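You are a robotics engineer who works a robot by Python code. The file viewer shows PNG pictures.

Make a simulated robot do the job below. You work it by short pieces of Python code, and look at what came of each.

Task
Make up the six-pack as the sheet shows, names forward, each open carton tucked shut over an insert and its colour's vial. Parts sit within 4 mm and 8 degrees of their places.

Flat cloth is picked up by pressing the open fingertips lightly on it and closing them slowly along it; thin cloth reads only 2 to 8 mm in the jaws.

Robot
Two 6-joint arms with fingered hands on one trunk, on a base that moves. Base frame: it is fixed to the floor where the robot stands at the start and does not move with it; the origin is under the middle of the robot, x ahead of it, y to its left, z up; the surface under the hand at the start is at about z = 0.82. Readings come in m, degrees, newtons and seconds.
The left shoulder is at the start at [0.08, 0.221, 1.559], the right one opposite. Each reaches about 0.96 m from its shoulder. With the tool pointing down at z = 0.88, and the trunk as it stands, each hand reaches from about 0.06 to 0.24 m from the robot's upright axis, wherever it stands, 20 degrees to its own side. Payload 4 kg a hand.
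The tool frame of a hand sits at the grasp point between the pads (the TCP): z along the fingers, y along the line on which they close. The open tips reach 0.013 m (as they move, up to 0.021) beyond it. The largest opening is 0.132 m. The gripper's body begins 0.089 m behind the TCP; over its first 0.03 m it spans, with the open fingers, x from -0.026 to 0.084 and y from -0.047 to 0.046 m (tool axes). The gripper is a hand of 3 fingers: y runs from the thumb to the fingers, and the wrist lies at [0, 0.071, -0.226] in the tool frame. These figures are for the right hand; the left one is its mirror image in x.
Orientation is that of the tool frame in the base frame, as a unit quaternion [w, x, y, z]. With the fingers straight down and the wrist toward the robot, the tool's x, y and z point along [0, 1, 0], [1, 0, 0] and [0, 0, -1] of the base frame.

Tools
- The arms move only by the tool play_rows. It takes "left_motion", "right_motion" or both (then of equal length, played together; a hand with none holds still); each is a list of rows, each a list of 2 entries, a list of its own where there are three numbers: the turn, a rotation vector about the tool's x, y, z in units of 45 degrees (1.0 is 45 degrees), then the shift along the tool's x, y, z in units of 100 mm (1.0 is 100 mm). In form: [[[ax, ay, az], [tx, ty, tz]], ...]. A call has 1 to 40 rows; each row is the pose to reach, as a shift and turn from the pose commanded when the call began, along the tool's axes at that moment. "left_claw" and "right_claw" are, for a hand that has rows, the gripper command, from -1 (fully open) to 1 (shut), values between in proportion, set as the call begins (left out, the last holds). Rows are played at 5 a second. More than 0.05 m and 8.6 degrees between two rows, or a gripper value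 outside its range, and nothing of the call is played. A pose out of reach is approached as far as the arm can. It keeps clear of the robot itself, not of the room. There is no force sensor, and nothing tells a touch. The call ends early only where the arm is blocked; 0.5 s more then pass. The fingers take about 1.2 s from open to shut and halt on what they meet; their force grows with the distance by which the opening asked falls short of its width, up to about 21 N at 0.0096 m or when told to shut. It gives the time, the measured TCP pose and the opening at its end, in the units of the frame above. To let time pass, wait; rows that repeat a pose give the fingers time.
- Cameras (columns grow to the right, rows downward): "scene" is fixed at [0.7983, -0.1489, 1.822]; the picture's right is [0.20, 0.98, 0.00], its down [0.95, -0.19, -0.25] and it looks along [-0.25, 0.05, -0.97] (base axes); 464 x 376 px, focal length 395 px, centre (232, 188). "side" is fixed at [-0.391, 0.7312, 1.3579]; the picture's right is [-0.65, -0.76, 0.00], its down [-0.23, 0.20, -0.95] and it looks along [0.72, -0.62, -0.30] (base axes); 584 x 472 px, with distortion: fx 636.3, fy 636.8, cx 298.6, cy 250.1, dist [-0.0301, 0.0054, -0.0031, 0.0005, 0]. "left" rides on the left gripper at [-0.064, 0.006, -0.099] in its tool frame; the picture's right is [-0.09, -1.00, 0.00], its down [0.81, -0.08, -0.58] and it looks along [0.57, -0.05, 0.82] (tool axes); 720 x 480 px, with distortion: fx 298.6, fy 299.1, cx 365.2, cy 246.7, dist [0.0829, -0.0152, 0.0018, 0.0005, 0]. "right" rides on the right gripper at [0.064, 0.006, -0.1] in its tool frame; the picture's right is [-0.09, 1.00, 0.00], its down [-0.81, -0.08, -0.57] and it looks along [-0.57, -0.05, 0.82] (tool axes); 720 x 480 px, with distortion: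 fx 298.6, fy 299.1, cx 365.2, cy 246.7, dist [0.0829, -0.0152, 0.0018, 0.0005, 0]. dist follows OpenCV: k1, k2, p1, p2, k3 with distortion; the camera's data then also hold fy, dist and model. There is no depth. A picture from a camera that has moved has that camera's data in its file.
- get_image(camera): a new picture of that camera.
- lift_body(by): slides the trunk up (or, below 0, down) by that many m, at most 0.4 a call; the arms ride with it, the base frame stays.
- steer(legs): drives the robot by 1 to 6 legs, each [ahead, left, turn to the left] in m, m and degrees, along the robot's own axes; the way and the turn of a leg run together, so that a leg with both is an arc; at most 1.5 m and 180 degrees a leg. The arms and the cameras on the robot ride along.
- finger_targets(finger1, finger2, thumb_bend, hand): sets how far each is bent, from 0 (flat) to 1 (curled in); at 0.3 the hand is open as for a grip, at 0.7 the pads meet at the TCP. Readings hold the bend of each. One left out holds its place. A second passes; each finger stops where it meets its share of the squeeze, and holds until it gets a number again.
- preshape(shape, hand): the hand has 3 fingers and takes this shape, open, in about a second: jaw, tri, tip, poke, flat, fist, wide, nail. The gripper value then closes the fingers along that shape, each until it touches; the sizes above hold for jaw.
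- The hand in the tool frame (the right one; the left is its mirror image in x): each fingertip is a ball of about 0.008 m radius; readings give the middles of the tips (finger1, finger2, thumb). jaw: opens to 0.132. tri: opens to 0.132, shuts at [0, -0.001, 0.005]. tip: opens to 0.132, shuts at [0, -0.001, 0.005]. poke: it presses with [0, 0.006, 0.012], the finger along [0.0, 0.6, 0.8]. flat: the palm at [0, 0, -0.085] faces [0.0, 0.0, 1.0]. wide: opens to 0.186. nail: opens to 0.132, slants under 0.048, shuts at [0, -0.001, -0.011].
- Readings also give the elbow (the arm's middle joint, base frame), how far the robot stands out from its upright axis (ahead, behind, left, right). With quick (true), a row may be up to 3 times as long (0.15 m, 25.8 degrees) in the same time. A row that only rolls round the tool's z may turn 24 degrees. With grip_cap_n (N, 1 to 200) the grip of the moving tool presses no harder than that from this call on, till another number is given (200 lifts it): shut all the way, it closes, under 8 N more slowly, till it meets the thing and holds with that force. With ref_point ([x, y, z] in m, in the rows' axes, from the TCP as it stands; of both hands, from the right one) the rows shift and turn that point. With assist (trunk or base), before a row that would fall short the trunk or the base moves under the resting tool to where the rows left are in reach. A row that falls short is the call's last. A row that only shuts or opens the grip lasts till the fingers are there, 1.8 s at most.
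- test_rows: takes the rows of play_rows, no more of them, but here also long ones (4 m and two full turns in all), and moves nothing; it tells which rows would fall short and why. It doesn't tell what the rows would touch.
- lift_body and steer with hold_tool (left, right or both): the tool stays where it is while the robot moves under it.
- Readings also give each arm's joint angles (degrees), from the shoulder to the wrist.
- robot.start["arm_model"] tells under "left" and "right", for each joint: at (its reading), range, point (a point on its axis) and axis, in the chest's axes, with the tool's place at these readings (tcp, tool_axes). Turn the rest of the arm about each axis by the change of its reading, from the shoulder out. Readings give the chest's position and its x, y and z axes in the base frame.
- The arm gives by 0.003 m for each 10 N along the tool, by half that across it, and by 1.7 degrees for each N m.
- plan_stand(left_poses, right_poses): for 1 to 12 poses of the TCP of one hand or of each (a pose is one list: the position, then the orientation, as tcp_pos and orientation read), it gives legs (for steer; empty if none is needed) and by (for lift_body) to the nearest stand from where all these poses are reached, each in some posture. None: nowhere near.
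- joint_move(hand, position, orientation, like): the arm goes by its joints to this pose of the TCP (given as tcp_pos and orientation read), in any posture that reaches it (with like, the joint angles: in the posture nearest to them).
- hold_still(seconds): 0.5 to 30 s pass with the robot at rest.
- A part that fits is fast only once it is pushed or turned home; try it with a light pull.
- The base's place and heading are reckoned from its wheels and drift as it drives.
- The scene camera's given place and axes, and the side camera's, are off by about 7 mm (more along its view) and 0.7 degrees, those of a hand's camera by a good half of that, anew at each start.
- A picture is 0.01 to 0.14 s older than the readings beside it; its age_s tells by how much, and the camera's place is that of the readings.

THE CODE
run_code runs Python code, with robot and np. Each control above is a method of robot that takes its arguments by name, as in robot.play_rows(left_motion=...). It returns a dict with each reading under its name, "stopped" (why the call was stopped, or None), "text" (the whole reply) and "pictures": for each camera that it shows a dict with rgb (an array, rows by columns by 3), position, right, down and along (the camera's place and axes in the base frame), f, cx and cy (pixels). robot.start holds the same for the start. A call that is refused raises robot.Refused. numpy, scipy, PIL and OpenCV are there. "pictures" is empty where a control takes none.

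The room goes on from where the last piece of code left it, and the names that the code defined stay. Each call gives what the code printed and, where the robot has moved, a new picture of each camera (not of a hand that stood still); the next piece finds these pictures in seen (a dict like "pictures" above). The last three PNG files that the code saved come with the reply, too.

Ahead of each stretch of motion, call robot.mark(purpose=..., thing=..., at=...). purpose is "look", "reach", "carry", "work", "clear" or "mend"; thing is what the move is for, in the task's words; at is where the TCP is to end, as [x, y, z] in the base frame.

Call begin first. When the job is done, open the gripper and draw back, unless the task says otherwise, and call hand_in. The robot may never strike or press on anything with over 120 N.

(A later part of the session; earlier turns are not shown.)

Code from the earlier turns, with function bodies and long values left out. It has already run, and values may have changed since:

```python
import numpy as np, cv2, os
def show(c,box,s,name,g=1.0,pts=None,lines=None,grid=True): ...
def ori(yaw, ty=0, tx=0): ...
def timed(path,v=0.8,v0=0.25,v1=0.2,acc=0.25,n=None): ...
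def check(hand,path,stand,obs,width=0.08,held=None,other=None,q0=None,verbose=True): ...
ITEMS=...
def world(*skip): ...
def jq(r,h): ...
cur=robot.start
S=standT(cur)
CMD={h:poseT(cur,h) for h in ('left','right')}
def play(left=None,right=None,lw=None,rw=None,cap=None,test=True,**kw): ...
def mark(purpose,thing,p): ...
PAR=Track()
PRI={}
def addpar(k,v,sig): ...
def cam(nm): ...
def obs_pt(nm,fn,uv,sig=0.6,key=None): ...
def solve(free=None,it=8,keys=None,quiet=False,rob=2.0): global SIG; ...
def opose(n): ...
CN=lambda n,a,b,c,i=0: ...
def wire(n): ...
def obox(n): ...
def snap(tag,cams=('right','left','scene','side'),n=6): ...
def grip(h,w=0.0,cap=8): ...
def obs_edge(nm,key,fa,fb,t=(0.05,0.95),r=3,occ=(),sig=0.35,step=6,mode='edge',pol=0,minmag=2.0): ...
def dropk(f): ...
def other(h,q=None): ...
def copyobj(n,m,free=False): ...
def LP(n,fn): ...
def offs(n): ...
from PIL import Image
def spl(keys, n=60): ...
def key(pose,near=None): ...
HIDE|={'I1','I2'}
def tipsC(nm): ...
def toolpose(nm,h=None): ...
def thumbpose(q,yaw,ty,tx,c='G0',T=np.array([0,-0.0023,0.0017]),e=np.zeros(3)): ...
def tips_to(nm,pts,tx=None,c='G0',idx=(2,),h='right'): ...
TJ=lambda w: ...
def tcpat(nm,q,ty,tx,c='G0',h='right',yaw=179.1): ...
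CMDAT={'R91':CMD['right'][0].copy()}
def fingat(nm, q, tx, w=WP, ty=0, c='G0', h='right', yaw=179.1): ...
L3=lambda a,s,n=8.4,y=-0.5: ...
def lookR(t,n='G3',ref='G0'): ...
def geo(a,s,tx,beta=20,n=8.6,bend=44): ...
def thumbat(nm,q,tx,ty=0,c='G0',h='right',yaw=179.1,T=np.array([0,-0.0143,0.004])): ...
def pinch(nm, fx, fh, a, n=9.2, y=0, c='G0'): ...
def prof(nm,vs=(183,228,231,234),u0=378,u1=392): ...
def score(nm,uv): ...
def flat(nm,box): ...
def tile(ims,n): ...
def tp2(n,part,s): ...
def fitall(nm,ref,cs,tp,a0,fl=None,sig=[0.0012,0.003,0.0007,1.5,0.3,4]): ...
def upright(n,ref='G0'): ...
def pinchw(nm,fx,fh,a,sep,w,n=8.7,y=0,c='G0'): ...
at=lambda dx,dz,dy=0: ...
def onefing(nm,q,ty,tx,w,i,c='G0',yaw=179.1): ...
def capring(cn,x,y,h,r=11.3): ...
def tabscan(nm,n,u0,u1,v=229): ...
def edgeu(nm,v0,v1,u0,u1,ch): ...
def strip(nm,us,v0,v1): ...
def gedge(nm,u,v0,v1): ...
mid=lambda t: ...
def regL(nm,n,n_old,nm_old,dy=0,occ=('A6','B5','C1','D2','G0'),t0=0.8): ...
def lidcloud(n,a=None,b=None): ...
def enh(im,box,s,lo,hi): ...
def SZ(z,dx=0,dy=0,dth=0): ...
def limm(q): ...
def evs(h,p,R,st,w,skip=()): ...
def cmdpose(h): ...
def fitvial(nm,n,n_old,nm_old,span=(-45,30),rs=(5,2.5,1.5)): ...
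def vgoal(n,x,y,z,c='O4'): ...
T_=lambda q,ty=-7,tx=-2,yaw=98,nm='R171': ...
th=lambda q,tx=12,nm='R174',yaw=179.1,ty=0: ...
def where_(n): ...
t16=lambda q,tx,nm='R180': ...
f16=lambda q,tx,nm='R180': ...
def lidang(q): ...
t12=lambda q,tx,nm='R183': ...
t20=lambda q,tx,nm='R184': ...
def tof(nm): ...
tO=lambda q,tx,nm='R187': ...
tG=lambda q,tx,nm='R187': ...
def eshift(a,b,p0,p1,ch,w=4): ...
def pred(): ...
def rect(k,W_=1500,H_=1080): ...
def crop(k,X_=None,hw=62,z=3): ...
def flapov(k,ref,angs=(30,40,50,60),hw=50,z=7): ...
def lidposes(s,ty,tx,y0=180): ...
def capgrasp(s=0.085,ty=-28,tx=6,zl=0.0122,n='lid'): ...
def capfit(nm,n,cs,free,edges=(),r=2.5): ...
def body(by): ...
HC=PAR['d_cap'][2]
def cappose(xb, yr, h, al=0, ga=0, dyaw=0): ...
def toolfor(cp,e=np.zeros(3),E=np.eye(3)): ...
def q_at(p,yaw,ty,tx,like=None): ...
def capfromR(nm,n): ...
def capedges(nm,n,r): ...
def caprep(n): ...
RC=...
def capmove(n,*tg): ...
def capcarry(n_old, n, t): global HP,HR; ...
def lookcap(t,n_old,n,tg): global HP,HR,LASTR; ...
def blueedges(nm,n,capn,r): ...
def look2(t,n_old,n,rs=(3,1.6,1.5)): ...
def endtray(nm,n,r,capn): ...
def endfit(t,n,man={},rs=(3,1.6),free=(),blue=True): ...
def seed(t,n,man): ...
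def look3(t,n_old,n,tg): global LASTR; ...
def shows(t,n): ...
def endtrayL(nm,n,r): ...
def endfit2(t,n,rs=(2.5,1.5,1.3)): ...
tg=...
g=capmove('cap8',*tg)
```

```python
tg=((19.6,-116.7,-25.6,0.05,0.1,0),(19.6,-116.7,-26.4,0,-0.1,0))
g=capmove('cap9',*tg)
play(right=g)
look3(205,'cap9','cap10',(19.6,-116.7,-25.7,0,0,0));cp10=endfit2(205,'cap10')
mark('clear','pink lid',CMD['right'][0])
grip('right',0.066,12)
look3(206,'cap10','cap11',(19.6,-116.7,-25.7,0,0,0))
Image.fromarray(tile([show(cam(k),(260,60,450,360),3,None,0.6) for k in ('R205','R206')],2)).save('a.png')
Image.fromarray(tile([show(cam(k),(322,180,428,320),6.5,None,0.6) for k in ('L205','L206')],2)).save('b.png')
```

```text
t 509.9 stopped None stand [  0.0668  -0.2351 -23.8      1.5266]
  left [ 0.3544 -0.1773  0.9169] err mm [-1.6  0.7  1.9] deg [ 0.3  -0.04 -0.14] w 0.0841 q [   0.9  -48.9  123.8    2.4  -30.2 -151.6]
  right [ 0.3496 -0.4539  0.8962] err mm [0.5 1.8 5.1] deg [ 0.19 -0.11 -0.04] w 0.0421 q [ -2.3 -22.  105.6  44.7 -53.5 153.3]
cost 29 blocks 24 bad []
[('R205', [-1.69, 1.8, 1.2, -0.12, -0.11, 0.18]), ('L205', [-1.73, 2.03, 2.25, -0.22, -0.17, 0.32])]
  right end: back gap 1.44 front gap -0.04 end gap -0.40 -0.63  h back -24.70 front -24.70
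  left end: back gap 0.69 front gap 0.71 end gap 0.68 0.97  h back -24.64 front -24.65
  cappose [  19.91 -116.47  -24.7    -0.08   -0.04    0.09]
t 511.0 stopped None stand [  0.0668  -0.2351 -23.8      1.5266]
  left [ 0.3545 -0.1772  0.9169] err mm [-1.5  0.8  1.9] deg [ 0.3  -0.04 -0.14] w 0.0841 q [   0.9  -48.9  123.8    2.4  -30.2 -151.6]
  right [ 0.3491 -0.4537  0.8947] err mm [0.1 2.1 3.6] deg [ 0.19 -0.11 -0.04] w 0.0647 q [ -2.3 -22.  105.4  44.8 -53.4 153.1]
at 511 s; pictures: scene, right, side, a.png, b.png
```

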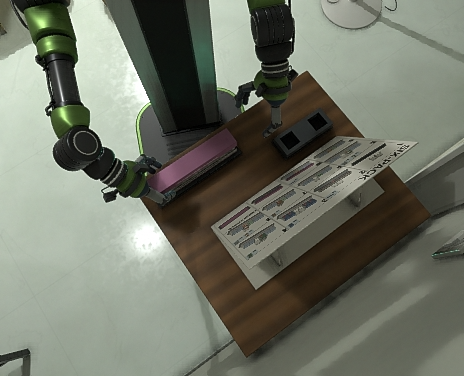

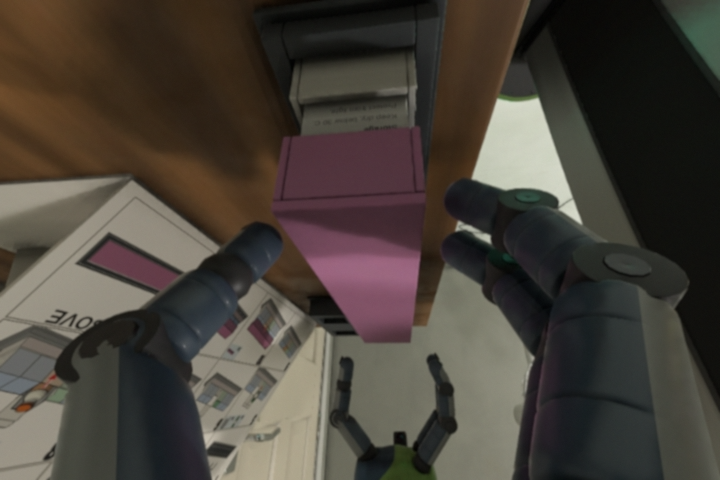

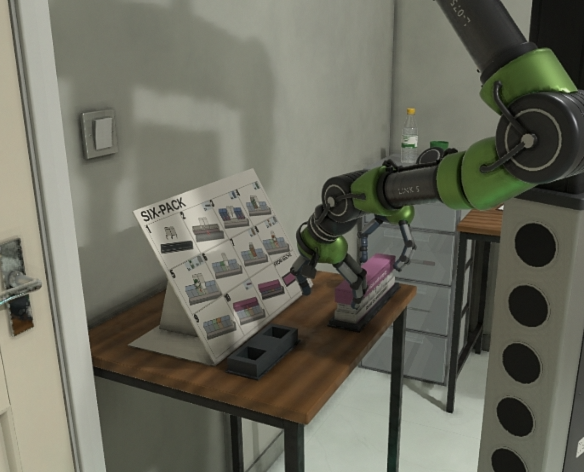

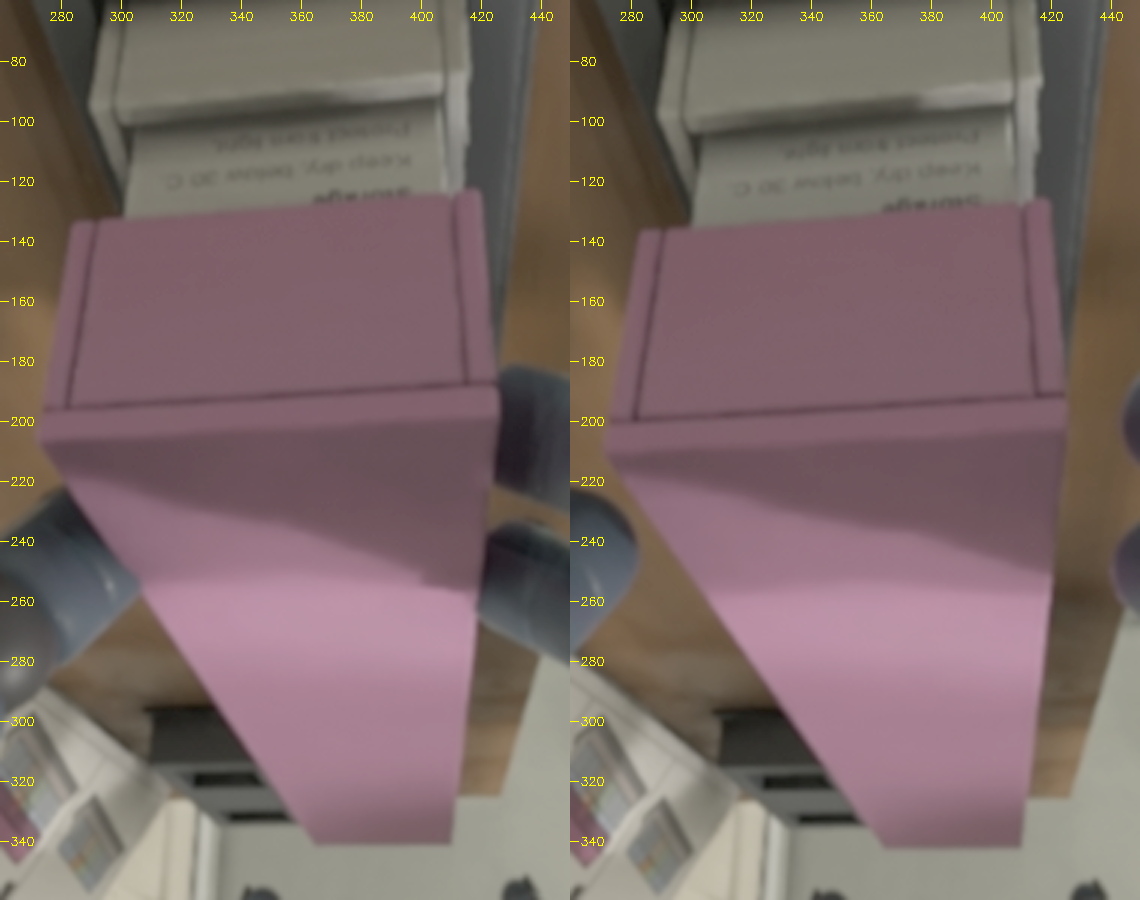

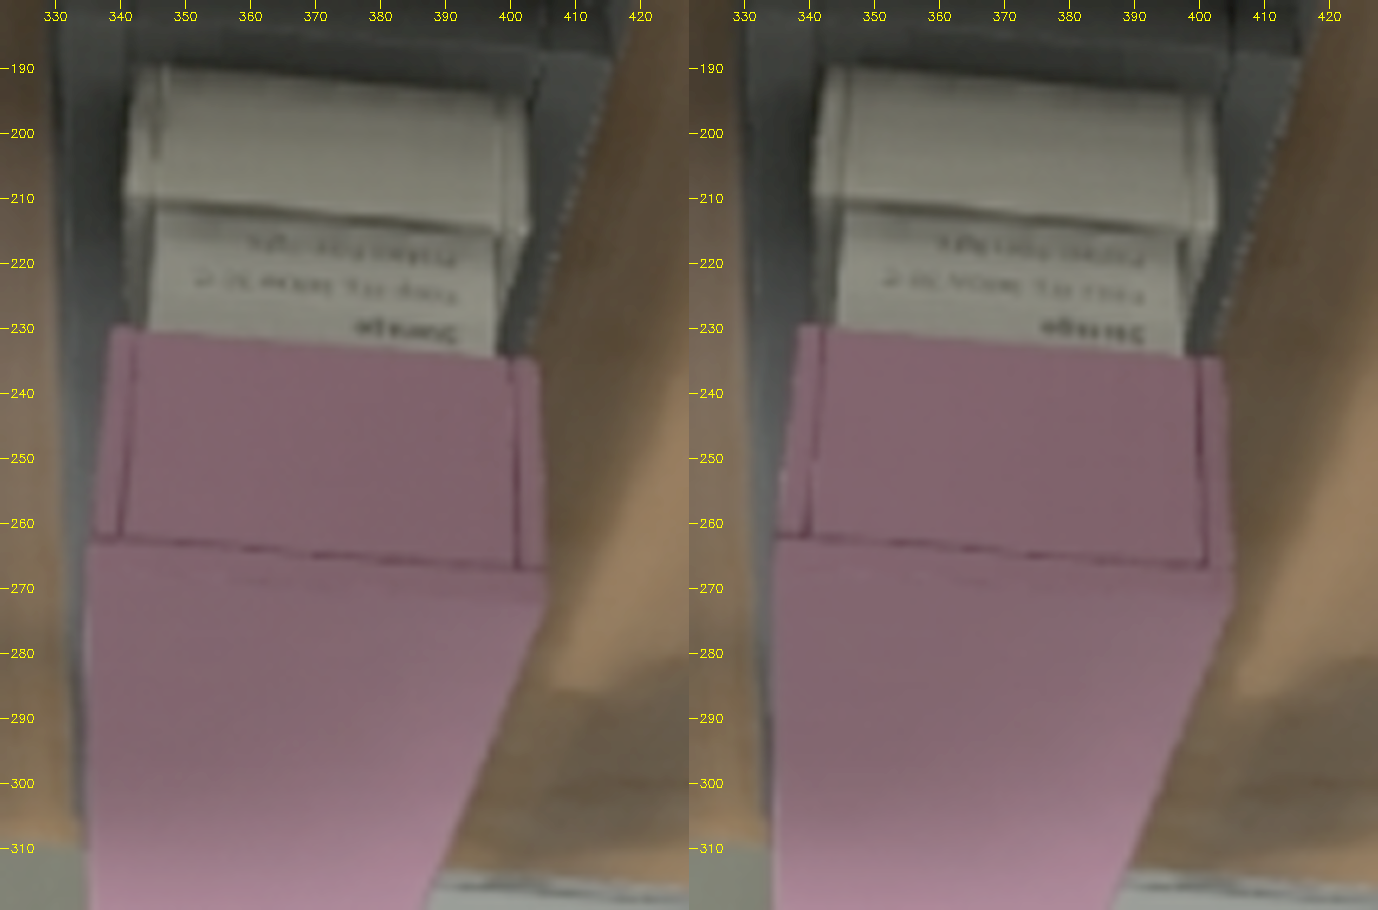

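```python
RC2={c:(u-0.5,v+(3.7 if c[1]<0 else 1.2)) for c,(u,v) in RC.items()}
ks=[]
for c,uv in RC2.items(): obs_pt('R206',CN('cap11',*c),uv,0.8,key=('R206','cap11',c));ks.append(('R206','cap11',c))
PAR['o_cap11'][:]=PAR['o_cap10'];solve(free=['n_R206'],keys=lambda k:k in ks,quiet=True)
cp11=endfit2(206,'cap11');CMDAT['R206']=CMD['right'][0].copy()
pt,Rt=toolpose('R206');e=pt-CMDAT['R206'];pk,Rk=opose('cap11');top=pk+Rk@[0,0,HC];print(e,top,(tipsC('R206')-top)@Rk*1000)
RP=ori(178,-10,0);tipsP=np.array([[0.012,0.013,0.0055],[-0.012,0.013,0.0055],[0,-0.0135,0.004]])@RP.T;print(tipsP*1000)
def pressp(h): return (top+[0,0,h/1000-tipsP[:,2].min()]-e,RP)
k0=key(CMD['right'],178);p1=spl([k0,[k0[0],k0[1]-0.004,k0[2]+0.018,k0[3],k0[4],k0[5]],[k0[0]+0.001,k0[1]+0.008,k0[2]+0.036,178,-25,2]])
p2=spl([key(p1[-1],178),[top[0],top[1]-0.035,pressp(26)[0][2],178,-15,0.5],key(pressp(20),178),key(pressp(12),178)])
ITEMS.pop('lid',None);ITEMS.pop('G3_lid',None);ITEMS.pop('O4_lid',None);ITEMS['cap']=obox('cap11')
check('right',p1,S,world(),0.066,other=other('right'),q0=jq(cur,'right'));Q=check('right',p2,S,world(),0.02,other=other('right'),q0=jq(cur,'right'));print(Q[-1].round(0))
```

```text
cost 27 blocks 24 bad []
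[('R206', [-1.91, 2.28, 0.65, -0.14, -0.15, 0.22]), ('L206', [-1.77, 1.98, 2.16, -0.22, -0.18, 0.35])]
  right end: back gap 1.48 front gap -0.08 end gap -0.44 -0.64  h back -24.59 front -24.58
  left end: back gap 0.54 front gap 0.86 end gap 0.73 0.98  h back -24.79 front -24.79
  cappose [  19.95 -116.43  -24.59   -0.06   -0.1     0.14]
[0.001  0.0038 0.0047] [ 0.3516 -0.3647  0.9013] [[-40.1117 -93.9501 -17.8921]
 [-39.245  -72.7917  -6.5757]
 [ 41.1505 -86.7267  -7.1368]]
[[-13.3712 -10.4023  -7.5002]
 [-12.5463  13.2187  -3.3327]
 [ 13.516    0.223   -3.9392]]
right len 0.9 qmin [ -6. -24. 105.  36. -57. 152.] qmax [  0. -23. 114.  45. -54. 163.] near {'T': (0.024, 0, 14), 'A6': (0.013, 0, 24), 'B5': (0.015, 8, 19), 'cap': (0.009, 0, 24), 'column': (0.026, 25, 37)}
right len 2.0 qmin [-40. -25. 114.  -5. -56. 163.] qmax [ -6. -23. 117.  36. -51. 203.] near {'A6': (0.012, 0, 14), 'B5': (0.014, 7, 14), 'D2': (0.028, 59, 19), 'G3_body': (0.006, 59, 24), 'O4_body': (0.004, 59, 14), 'cap': (-0.0, 59, 14)}
[-40. -23. 114.  -5. -51. 203.]
at 511 s; pictures: none, as the robot has not moved
```

```python
RP=ori(178,-28,8);tipsP=np.array([[0.012,0.015,0.0055],[-0.012,0.015,0.0055],[0,-0.0155,0.004]])@RP.T;lo=tipsP[tipsP[:,2].argmin()];print(tipsP*1000)
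def pressp(h,y=-0.005): return (top+[0,y,h/1000]-lo-e,RP)
p1=spl([k0,[k0[0],k0[1]-0.003,k0[2]+0.018,k0[3],k0[4],k0[5]],[k0[0]+0.003,k0[1]+0.008,k0[2]+0.036,178,-28,5]])
p2=spl([key(p1[-1],178),[pressp(0)[0][0]-0.004,pressp(0)[0][1]-0.03,pressp(23)[0][2],178,-28,7],key(pressp(18),178),key(pressp(12),178)])
Q1=check('right',p1,S,world(),0.066,other=other('right'),q0=jq(cur,'right'));Q=check('right',p2,S,world(),0.016,other=other('right'),q0=jq(cur,'right'));print(Q[-1].round(0))
Wc={'cap':ITEMS['cap']}
for w_ in (0.066,0.04): check('right',p2[:25],S,Wc,w_,q0=jq(cur,'right'))
```

```text
[[-14.3263  -6.5624 -12.2858]
 [-13.5868  14.6155  -1.0185]
 [ 15.9257   0.2913  -1.5927]]
right len 0.8 qmin [ -3. -25. 105.  42. -57. 152.] qmax [ -0. -23. 113.  45. -54. 159.] near {'T': (0.024, 0, 14), 'A6': (0.013, 0, 24), 'B5': (0.015, 10, 19), 'cap': (0.009, 0, 24), 'column': (0.026, 26, 37)}
right len 1.8 qmin [-25. -27. 112.  26. -54. 159.] qmax [ -3. -25. 114.  42. -37. 183.] near {'A6': (0.011, 0, 14), 'B5': (0.013, 5, 14), 'D2': (0.029, 59, 19), 'G3_body': (0.007, 59, 14), 'O4_body': (0.004, 59, 14), 'cap': (-0.0, 59, 14), 'column': (0.033, 0, 37)}
[-25. -26. 112.  27. -37. 182.]
right len 0.7 qmin [-13. -26. 113.  37. -54. 159.] qmax [ -3. -25. 114.  42. -47. 168.] near {'cap': (0.011, 59, 14), 'column': (0.033, 0, 37)}
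right len 0.7 qmin [-13. -26. 113.  37. -54. 159.] qmax [ -3. -25. 114.  42. -47. 168.] near {'cap': (0.006, 0, 14), 'column': (0.033, 0, 37)}
at 511 s; pictures: none, as the robot has not moved
```

```python
RP=ori(208,-24,4);tipsP=np.array([[0.012,0.015,0.0055],[-0.012,0.015,0.0055],[0,-0.0155,0.004]])@RP.T;lo=tipsP[tipsP[:,2].argmin()];print(tipsP*1000)
p1=spl([k0,[k0[0],k0[1]-0.002,k0[2]+0.02,k0[3],k0[4],k0[5]],[k0[0]+0.002,k0[1]+0.006,k0[2]+0.04,181,-28,4]])
p2=spl([key(p1[-1],178),[pressp(0)[0][0]-0.003,pressp(0)[0][1]-0.032,pressp(26)[0][2],199,-26,4],key(pressp(19),208),key(pressp(12),208)])
Q1=check('right',p1,S,world(),0.066,other=other('right'),q0=jq(cur,'right'));Q=check('right',p2,S,world(),0.016,other=other('right'),q0=jq(cur,'right'));print(Q[-1].round(0))
for w_ in (0.066,0.04): check('right',p2[:25],S,Wc,w_,q0=jq(cur,'right'))
assert max(Q[:,5].max(),Q1[:,5].max())<168
mark('work','pink lid',pressp(8)[0])
play(right=timed(p1,v=0.45,v0=0.15,v1=0.35))
play(right=timed(p2,v=0.55,v0=0.35,v1=0.1),rw=0.014)
snap(207,('right','left'),n=8)
print((tipsC('R207')-top)@Rk*1000,cur['right_fingertips'])
show(cam('L207'),(310,180,440,370),5.5,'b.png',0.6,lines=wire('cap11')[1:2])
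```

```text
[[ -8.9741 -14.178  -10.849 ]
 [-19.2673   5.1807  -1.0873]
 [ 13.3432   8.4348  -2.6575]]
right len 0.8 qmin [ -2. -23. 105.  42. -59. 152.] qmax [ -0. -23. 113.  45. -54. 156.] near {'T': (0.024, 0, 14), 'A6': (0.013, 0, 24), 'B5': (0.015, 10, 19), 'cap': (0.009, 0, 24), 'column': (0.027, 26, 37)}
right len 3.3 qmin [-22. -23. 107.  42. -65. 150.] qmax [ -2. -17. 113.  43. -59. 156.] near {'A6': (0.015, 0, 14), 'B5': (0.017, 9, 14), 'D2': (0.024, 59, 24), 'G3_body': (0.007, 59, 14), 'O4_body': (0.004, 59, 14), 'cap': (-0.0, 59, 14), 'column': (0.03, 0, 37)}
[-22. -17. 107.  42. -63. 150.]
right len 1.5 qmin [-11. -23. 111.  42. -63. 154.] qmax [ -2. -21. 113.  43. -59. 156.] near {'cap': (0.015, 59, 14), 'column': (0.03, 0, 37)}
right len 1.5 qmin [-11. -23. 111.  42. -63. 154.] qmax [ -2. -21. 113.  43. -59. 156.] near {'cap': (0.01, 0, 14), 'column': (0.03, 0, 37)}
t 512.1 stopped None stand [  0.0668  -0.2351 -23.8      1.5266]
  left [ 0.3547 -0.1773  0.9168] err mm [-1.3  0.7  1.8] deg [ 0.3  -0.04 -0.14] w 0.0841 q [   0.9  -48.9  123.8    2.4  -30.2 -151.6]
  right [ 0.3518 -0.4465  0.9351] err mm [0.7 3.2 4. ] deg [ 0.2  -0.18 -0.11] w 0.0649 q [ -3.8 -22.5 112.7  41.8 -58.4 158.1]
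t 514.1 stopped None stand [  0.0668  -0.2351 -23.8      1.5266]
  left [ 0.3549 -0.1772  0.9168] err mm [-1.1  0.8  1.8] deg [ 0.3  -0.04 -0.14] w 0.0841 q [   0.9  -48.9  123.8    2.4  -30.2 -151.5]
  right [ 0.3602 -0.3557  0.9215] err mm [0.5 3.6 2. ] deg [ 0.38  0.09 -0.04] w 0.0145 q [-22.9 -15.7 106.5  42.1 -63.1 150.5]
[[ -0.3934  -5.0952  11.0045]
 [-10.2681  14.4503  20.8443]
 [ 22.2394  18.1936  18.6228]] [[0.0116, 0.0149, 0.0058], [-0.0111, 0.0143, 0.0047], [-0.0003, -0.0162, 0.0041]]
at 514 s; pictures: scene, right, side, b.png
```

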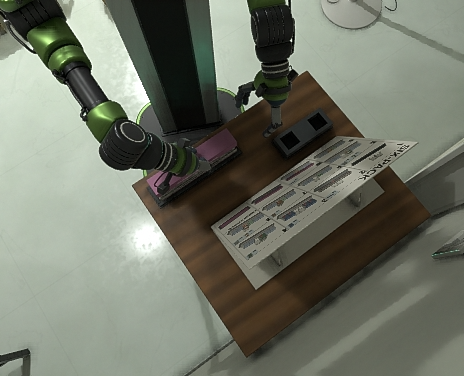

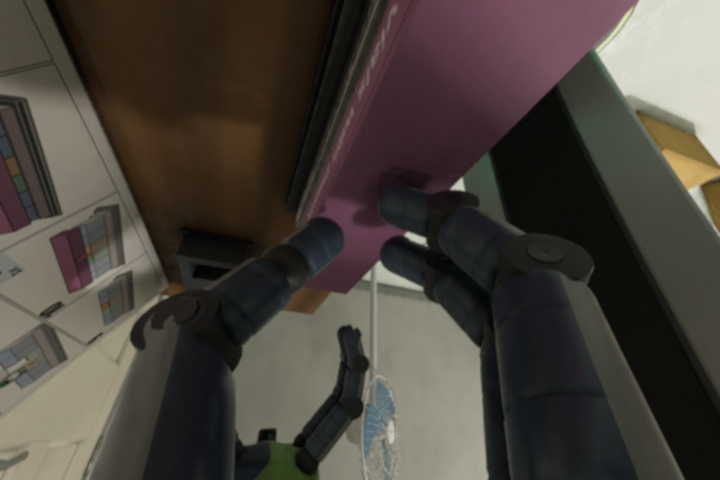

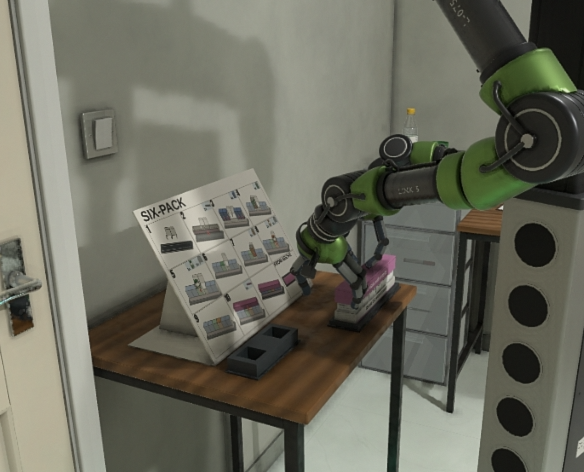

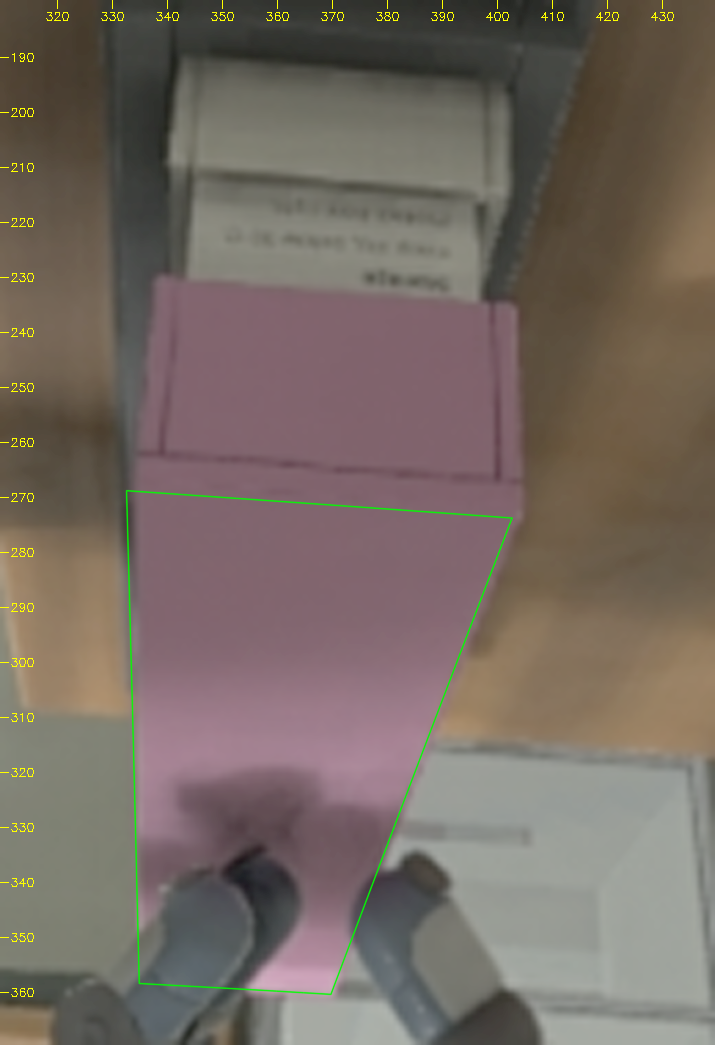

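```python
c0=CMD['right'];g=[(c0[0]+[0,0,-d],c0[1]) for d in (0.002,0.0038,0.0052,0.0052)]
play(right=g)
snap(208,('right','left'),n=12);print(cur['right_fingertips'])
Image.fromarray(tile([show(cam(k),(322,180,428,370),5.5,None,0.6) for k in ('L207','L208')],2)).save('b.png')
for k in ('L206','L207','L208'): print(k,edgeu(k,240,258,398,409,'r').round(2),[round(float(np.argmin(cam(k)['rgb'][258:272,350:360].astype(float).mean((1,2))))+258,1)])
```

```text
t 515.1 stopped None stand [  0.0668  -0.2351 -23.8      1.5279]
  left [ 0.3532 -0.1761  0.9166] err mm [-2.8  1.9  1.6] deg [ 0.36 -0.14 -0.13] w 0.0841 q [   0.9  -48.9  123.7    2.4  -30.2 -151.6]
  right [ 0.3619 -0.3555  0.919 ] err mm [2.3 3.9 4.7] deg [ 0.38  0.09 -0.04] w 0.0148 q [-22.8 -15.4 105.8  42.2 -62.8 150.3]
[[0.0119, 0.0133, 0.005], [-0.012, 0.0148, 0.0046], [-0.0003, -0.0162, 0.0041]]
L206 400.91 [263.0]
L207 402.43 [263.0]
L208 405.34 [264.0]
at 515 s; pictures: scene, side, b.png
```

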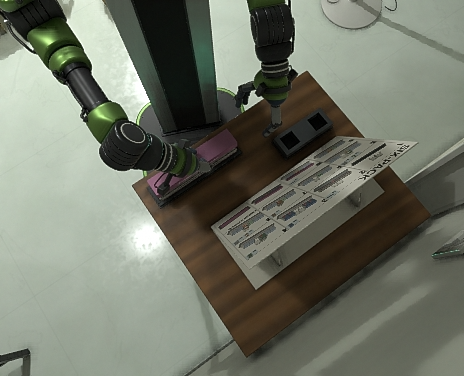

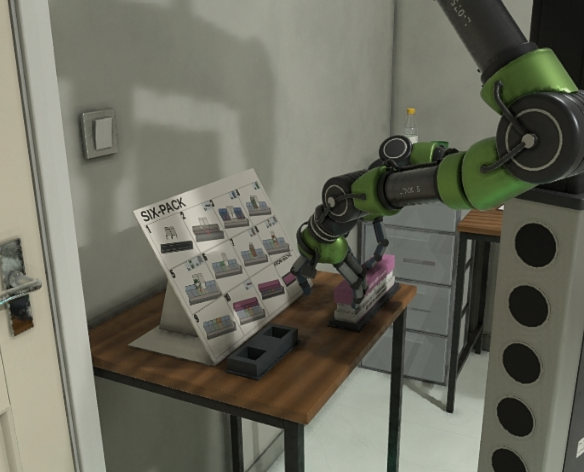

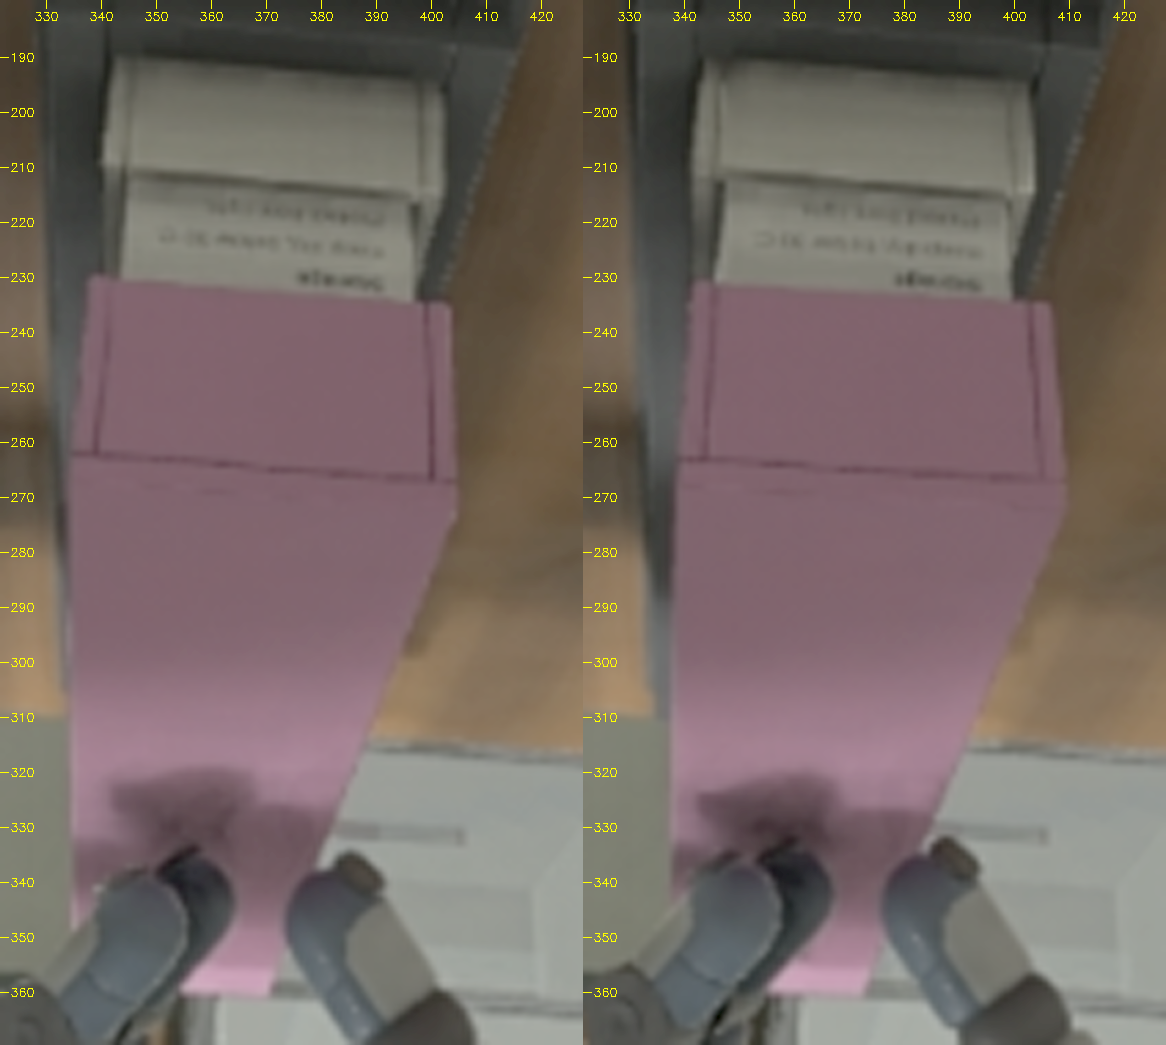

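```python
k0=key(CMD['right'],208)
p1=spl([k0,[k0[0]-0.002,k0[1],k0[2]+0.008,k0[3],k0[4],k0[5]],[k0[0]-0.002,k0[1]-0.003,k0[2]+0.035,k0[3],k0[4],k0[5]]])
p2=spl([key(p1[-1],208),[0.358,-0.42,1.0,195,-24,4],[0.355,-0.53,1.02,182,-18,4]])
Q=check('right',p1+p2[1:],S,world(),0.1,other=other('right'),q0=jq(cur,'right'));assert Q[:,5].max()<168
mark('clear','pink lid',p2[-1][0])
play(right=timed(p1,v=0.35,v0=0.06,v1=0.35,acc=0.15))
play(right=timed(p2,v=0.8,v0=0.35,v1=0.2),rw=0.1)
snap(209,n=12)
Image.fromarray(tile([show(cam(k),(322,180,428,370),5.5,None,0.6) for k in ('L206','L209')],2)).save('b.png')
show(cam('SD209'),(315,225,415,340),9,'a.png',0.7)
show(cam('R209'),(280,100,460,380),3.6,'c.png',0.6)
```

```text
right len 4.5 qmin [-22. -20. 106.  35. -77. 149.] qmax [  7. -17. 126.  43. -63. 159.] near {'B5': (0.016, 0, 14), 'G3_body': (0.026, 0, 19), 'O4_body': (0.013, 0, 14), 'cap': (0.008, 0, 14), 'column': (0.02, 59, 37)}
t 516.1 stopped None stand [  0.0669  -0.2352 -23.8      1.5277]
  left [ 0.3547 -0.1765  0.9174] err mm [-1.3  1.5  2.4] deg [ 0.3  -0.04 -0.14] w 0.0841 q [   0.9  -48.9  123.8    2.4  -30.2 -151.6]
  right [ 0.3583 -0.3588  0.9537] err mm [0.6 3.6 4.4] deg [ 0.38  0.09 -0.04] w 0.0146 q [-22.2 -16.1 112.   40.9 -67.3 153.6]
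t 517.9 stopped None stand [  0.0668  -0.2351 -23.8      1.5277]
  left [ 0.3547 -0.1768  0.9173] err mm [-1.3  1.2  2.3] deg [ 0.3  -0.04 -0.14] w 0.0841 q [   0.9  -48.9  123.8    2.4  -30.2 -151.6]
  right [ 0.3538 -0.5281  1.0238] err mm [-1.2  1.9  3.8] deg [ 0.32  0.11 -0.07] w 0.0998 q [  6.2 -17.9 126.8  35.1 -77.2 157.4]
at 518 s; pictures: scene, right, side, b.png, a.png, c.png
```

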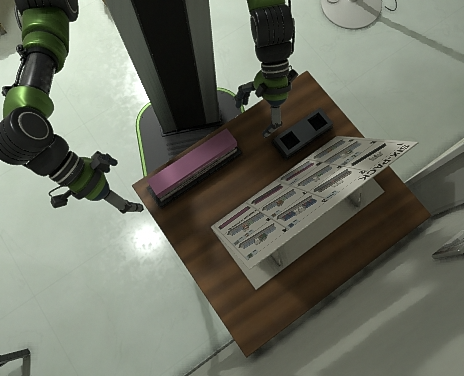

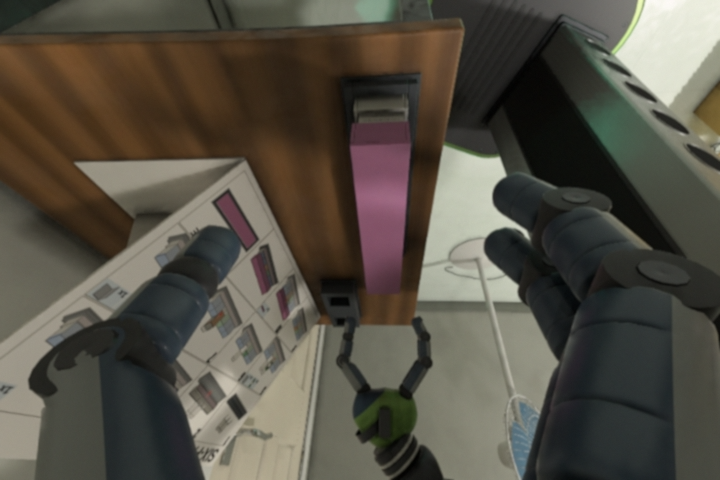

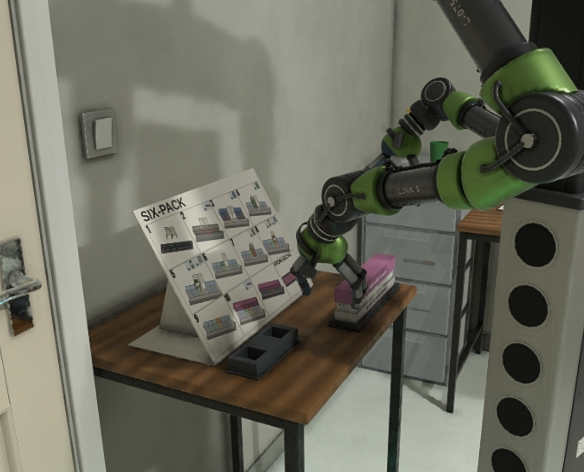

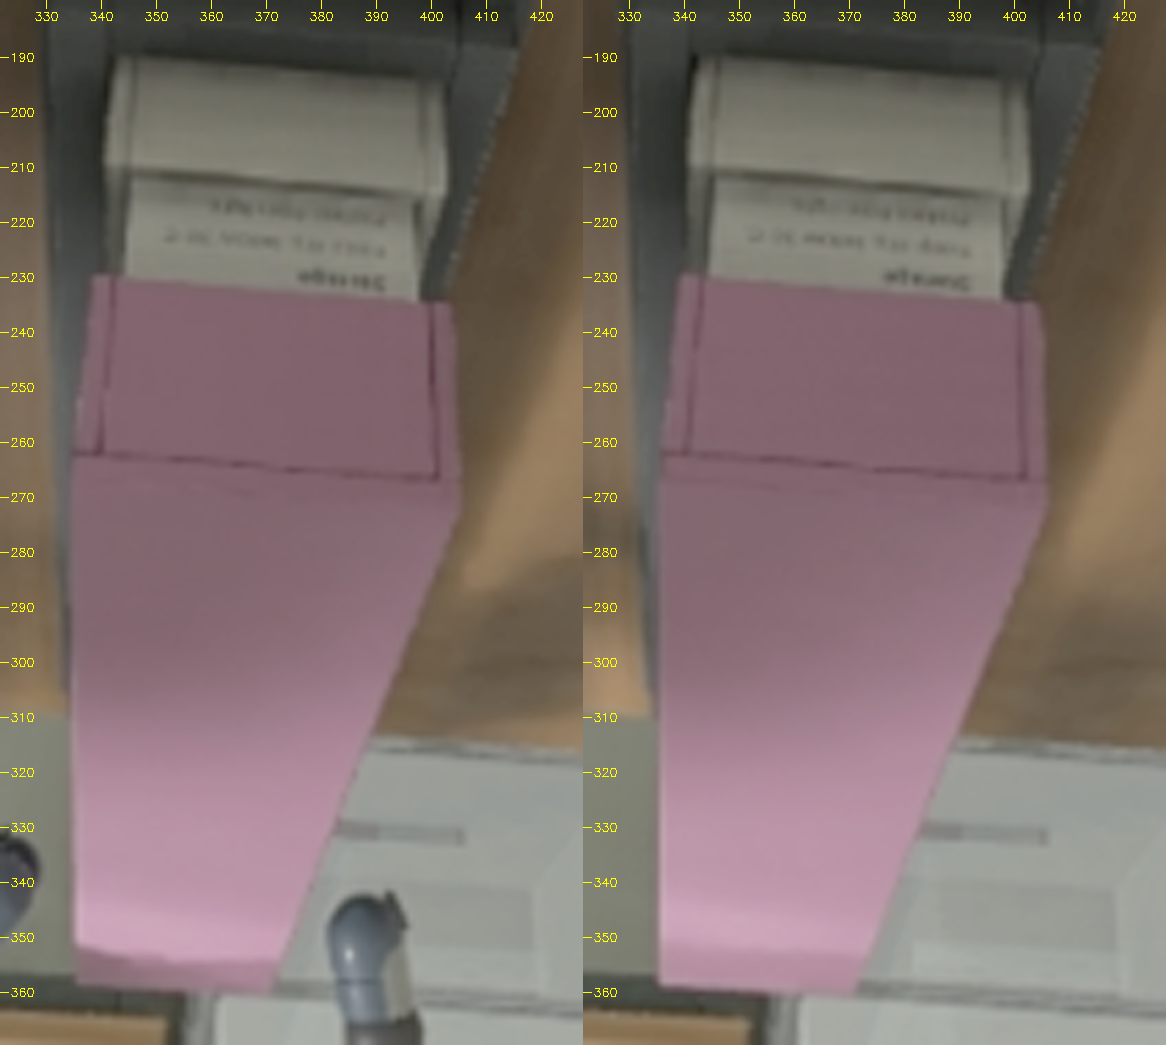

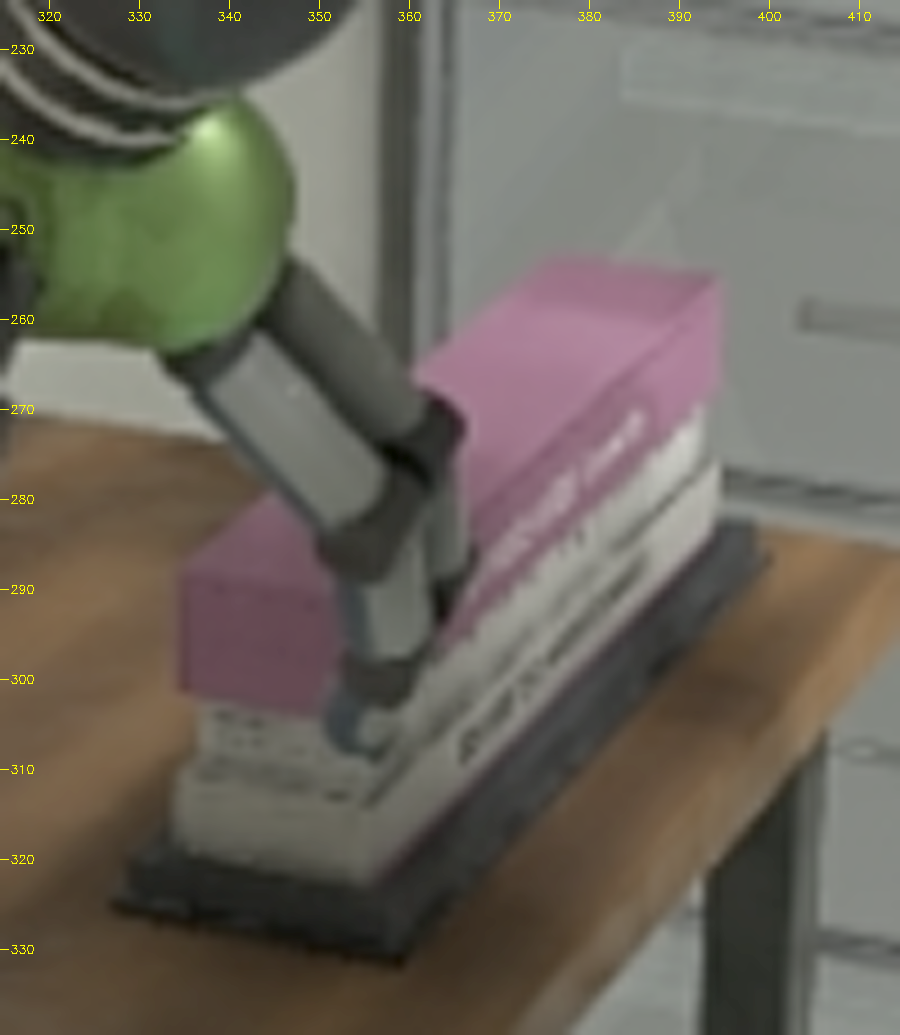

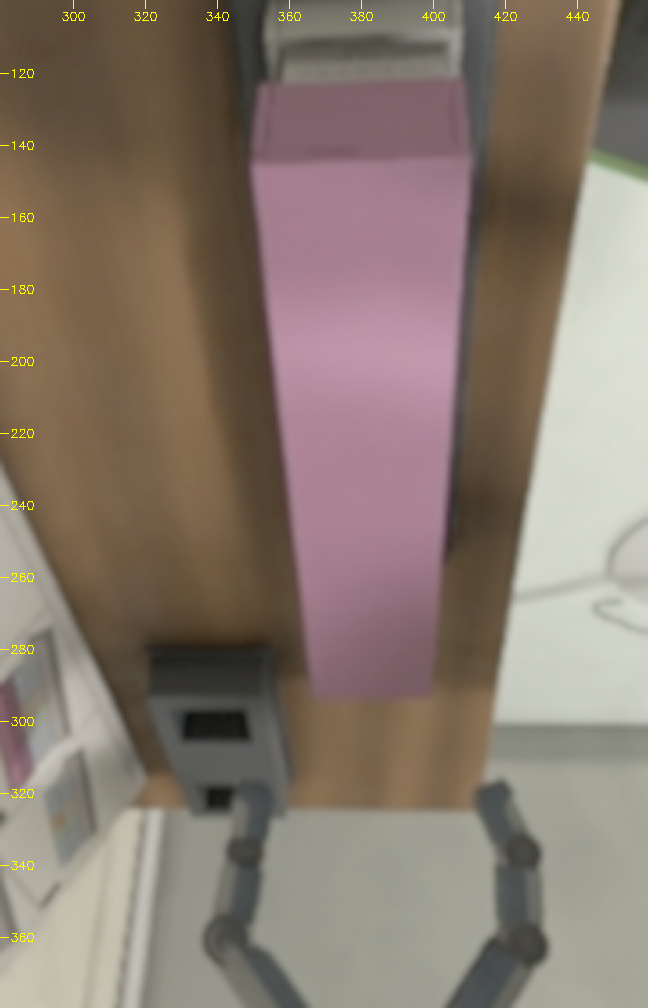

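```python
import inspect
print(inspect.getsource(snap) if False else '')
print(CMD)
snap(210)
```

```text
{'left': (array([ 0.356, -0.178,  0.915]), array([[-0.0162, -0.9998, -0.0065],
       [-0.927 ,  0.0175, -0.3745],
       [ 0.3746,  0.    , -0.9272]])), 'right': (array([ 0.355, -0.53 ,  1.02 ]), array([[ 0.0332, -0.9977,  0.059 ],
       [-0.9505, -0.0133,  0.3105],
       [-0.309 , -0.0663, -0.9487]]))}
at 518 s; pictures: none, as the robot has not moved
```

```python
from PIL import Image
ims={}
for c in ['side','scene','left','right']:
    r=robot.get_image(camera=c)
    ims[c]=r['pictures'][c]['rgb']
Image.fromarray(ims['side']).resize((1168,944),Image.LANCZOS).save('f_side.png')
Image.fromarray(ims['scene']).resize((1160,940),Image.LANCZOS).save('f_scene.png')
Image.fromarray(ims['left']).resize((1080,720),Image.LANCZOS).save('f_left.png')
pL=spl([key(CMD['left'],179),[0.372,-0.15,0.965,179,12,0],[0.39,-0.12,1.02,179,3,0]])
print(check('left',pL,S,world(),0.084))
```

```text
left len 2.5 qmin [  -3.  -50.  124.  -15.  -59. -152.] qmax [  -1.  -47.  143.    0.  -30. -144.] near {'column': (0.031, 59, 37)}
[[  -1.3532  -49.2788  123.5508    0.0793  -29.8977 -147.8494]
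 [  -1.4698  -49.3178  123.9536   -0.5532  -30.4123 -147.4541]
 [  -1.5827  -49.3541  124.3549   -1.1618  -30.9307 -147.0866]
 [  -1.6918  -49.3876  124.7547   -1.7476  -31.4528 -146.7461]
 [  -1.7971  -49.4184  125.153    -2.3116  -31.9783 -146.4316]
 [  -1.8983  -49.4465  125.5499   -2.8545  -32.5071 -146.1424]
 [  -1.9955  -49.4718  125.9455   -3.3773  -33.039  -145.8775]
 [  -2.0886  -49.4943  126.3397   -3.8808  -33.5738 -145.6362]
 [  -2.1775  -49.514   126.7328   -4.3658  -34.1113 -145.4179]
 [  -2.262   -49.5309  127.1246   -4.833   -34.6515 -145.2218]
 [  -2.3422  -49.545   127.5153   -5.2832  -35.1941 -145.0473]
 [  -2.4176  -49.5563  127.9051   -5.7166  -35.739  -144.8943]
 [  -2.4883  -49.5648  128.2926   -6.1331  -36.2846 -144.762 ]
 [  -2.5541  -49.5703  128.677    -6.5325  -36.8292 -144.6497]
 [  -2.615   -49.5729  129.0581   -6.9153  -37.3723 -144.557 ]
 [  -2.6707  -49.5728  129.4359   -7.2821  -37.9137 -144.4831]
 [  -2.7214  -49.5698  129.8105   -7.6337  -38.4534 -144.4273]
 [  -2.7669  -49.5641  130.182    -7.9706  -38.9911 -144.3889]
 [  -2.8074  -49.5557  130.5504   -8.2935  -39.5267 -144.3671]
 [  -2.8427  -49.5446  130.9158   -8.6031  -40.0601 -144.3615]
 [  -2.8728  -49.5308  131.2781   -8.8998  -40.5912 -144.3713]
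 [  -2.8978  -49.5143  131.6375   -9.1842  -41.1198 -144.3961]
 [  -2.9176  -49.4953  131.9939   -9.4567  -41.6459 -144.4352]
 [  -2.9323  -49.4737  132.3475   -9.7178  -42.1693 -144.4882]
 [  -2.9418  -49.4496  132.6982   -9.968   -42.69   -144.5545]
 [  -2.946   -49.4229  133.0462  -10.2076  -43.2078 -144.6338]
 [  -2.9451  -49.3937  133.3914  -10.437   -43.7227 -144.7257]
 [  -2.939   -49.3621  133.7339  -10.6566  -44.2346 -144.8296]
 [  -2.9276  -49.3281  134.0738  -10.8667  -44.7434 -144.9452]
 [  -2.9118  -49.2915  134.4111  -11.0686  -45.2495 -145.071 ]
 [  -2.8931  -49.2523  134.7459  -11.2644  -45.7536 -145.2049]
 [  -2.8717  -49.2105  135.0782  -11.4547  -46.2559 -145.346 ]
 [  -2.8477  -49.166   135.408   -11.6396  -46.7563 -145.4944]
 [  -2.821   -49.1189  135.7355  -11.8193  -47.2547 -145.6498]
 [  -2.7915  -49.0692  136.0605  -11.9938  -47.7511 -145.812 ]
 [  -2.7592  -49.0168  136.3832  -12.1634  -48.2455 -145.981 ]
 [  -2.7241  -48.9619  136.7036  -12.3281  -48.7379 -146.1567]
 [  -2.6862  -48.9044  137.0217  -12.488   -49.2282 -146.3388]
 [  -2.6453  -48.8443  137.3375  -12.6433  -49.7164 -146.5273]
 [  -2.6016  -48.7817  137.651   -12.794   -50.2025 -146.722 ]
 [  -2.5548  -48.7165  137.9623  -12.9402  -50.6864 -146.9228]
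 [  -2.5051  -48.6487  138.2715  -13.082   -51.1682 -147.1296]
 [  -2.4524  -48.5785  138.5784  -13.2195  -51.6478 -147.3424]
 [  -2.3966  -48.5057  138.8833  -13.3528  -52.1252 -147.5609]
 [  -2.3377  -48.4304  139.186   -13.4819  -52.6003 -147.7851]
 [  -2.2757  -48.3526  139.4866  -13.6069  -53.0732 -148.0148]
 [  -2.2106  -48.2724  139.7852  -13.7279  -53.5439 -148.2501]
 [  -2.1423  -48.1896  140.0818  -13.8448  -54.0123 -148.4907]
 [  -2.0709  -48.1043  140.3763  -13.9579  -54.4784 -148.7367]
 [  -1.9962  -48.0166  140.6689  -14.0671  -54.9423 -148.9878]
 [  -1.9183  -47.9264  140.9596  -14.1724  -55.4039 -149.2441]
 [  -1.8371  -47.8338  141.2483  -14.2739  -55.8632 -149.5053]
 [  -1.7527  -47.7387  141.5351  -14.3717  -56.3203 -149.7716]
 [  -1.6649  -47.6411  141.8201  -14.4658  -56.7751 -150.0427]
 [  -1.5739  -47.541   142.1032  -14.5562  -57.2276 -150.3186]
 [  -1.4794  -47.4385  142.3845  -14.6429  -57.6779 -150.5992]
 [  -1.3816  -47.3336  142.6641  -14.726   -58.126  -150.8844]
 [  -1.2804  -47.2262  142.9418  -14.8055  -58.5718 -151.1742]
 [  -1.1758  -47.1163  143.2179  -14.8814  -59.0154 -151.4685]
 [  -1.0678  -47.004   143.4922  -14.9537  -59.4568 -151.7671]]
at 518 s; pictures: f_side.png, f_scene.png, f_left.png
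```

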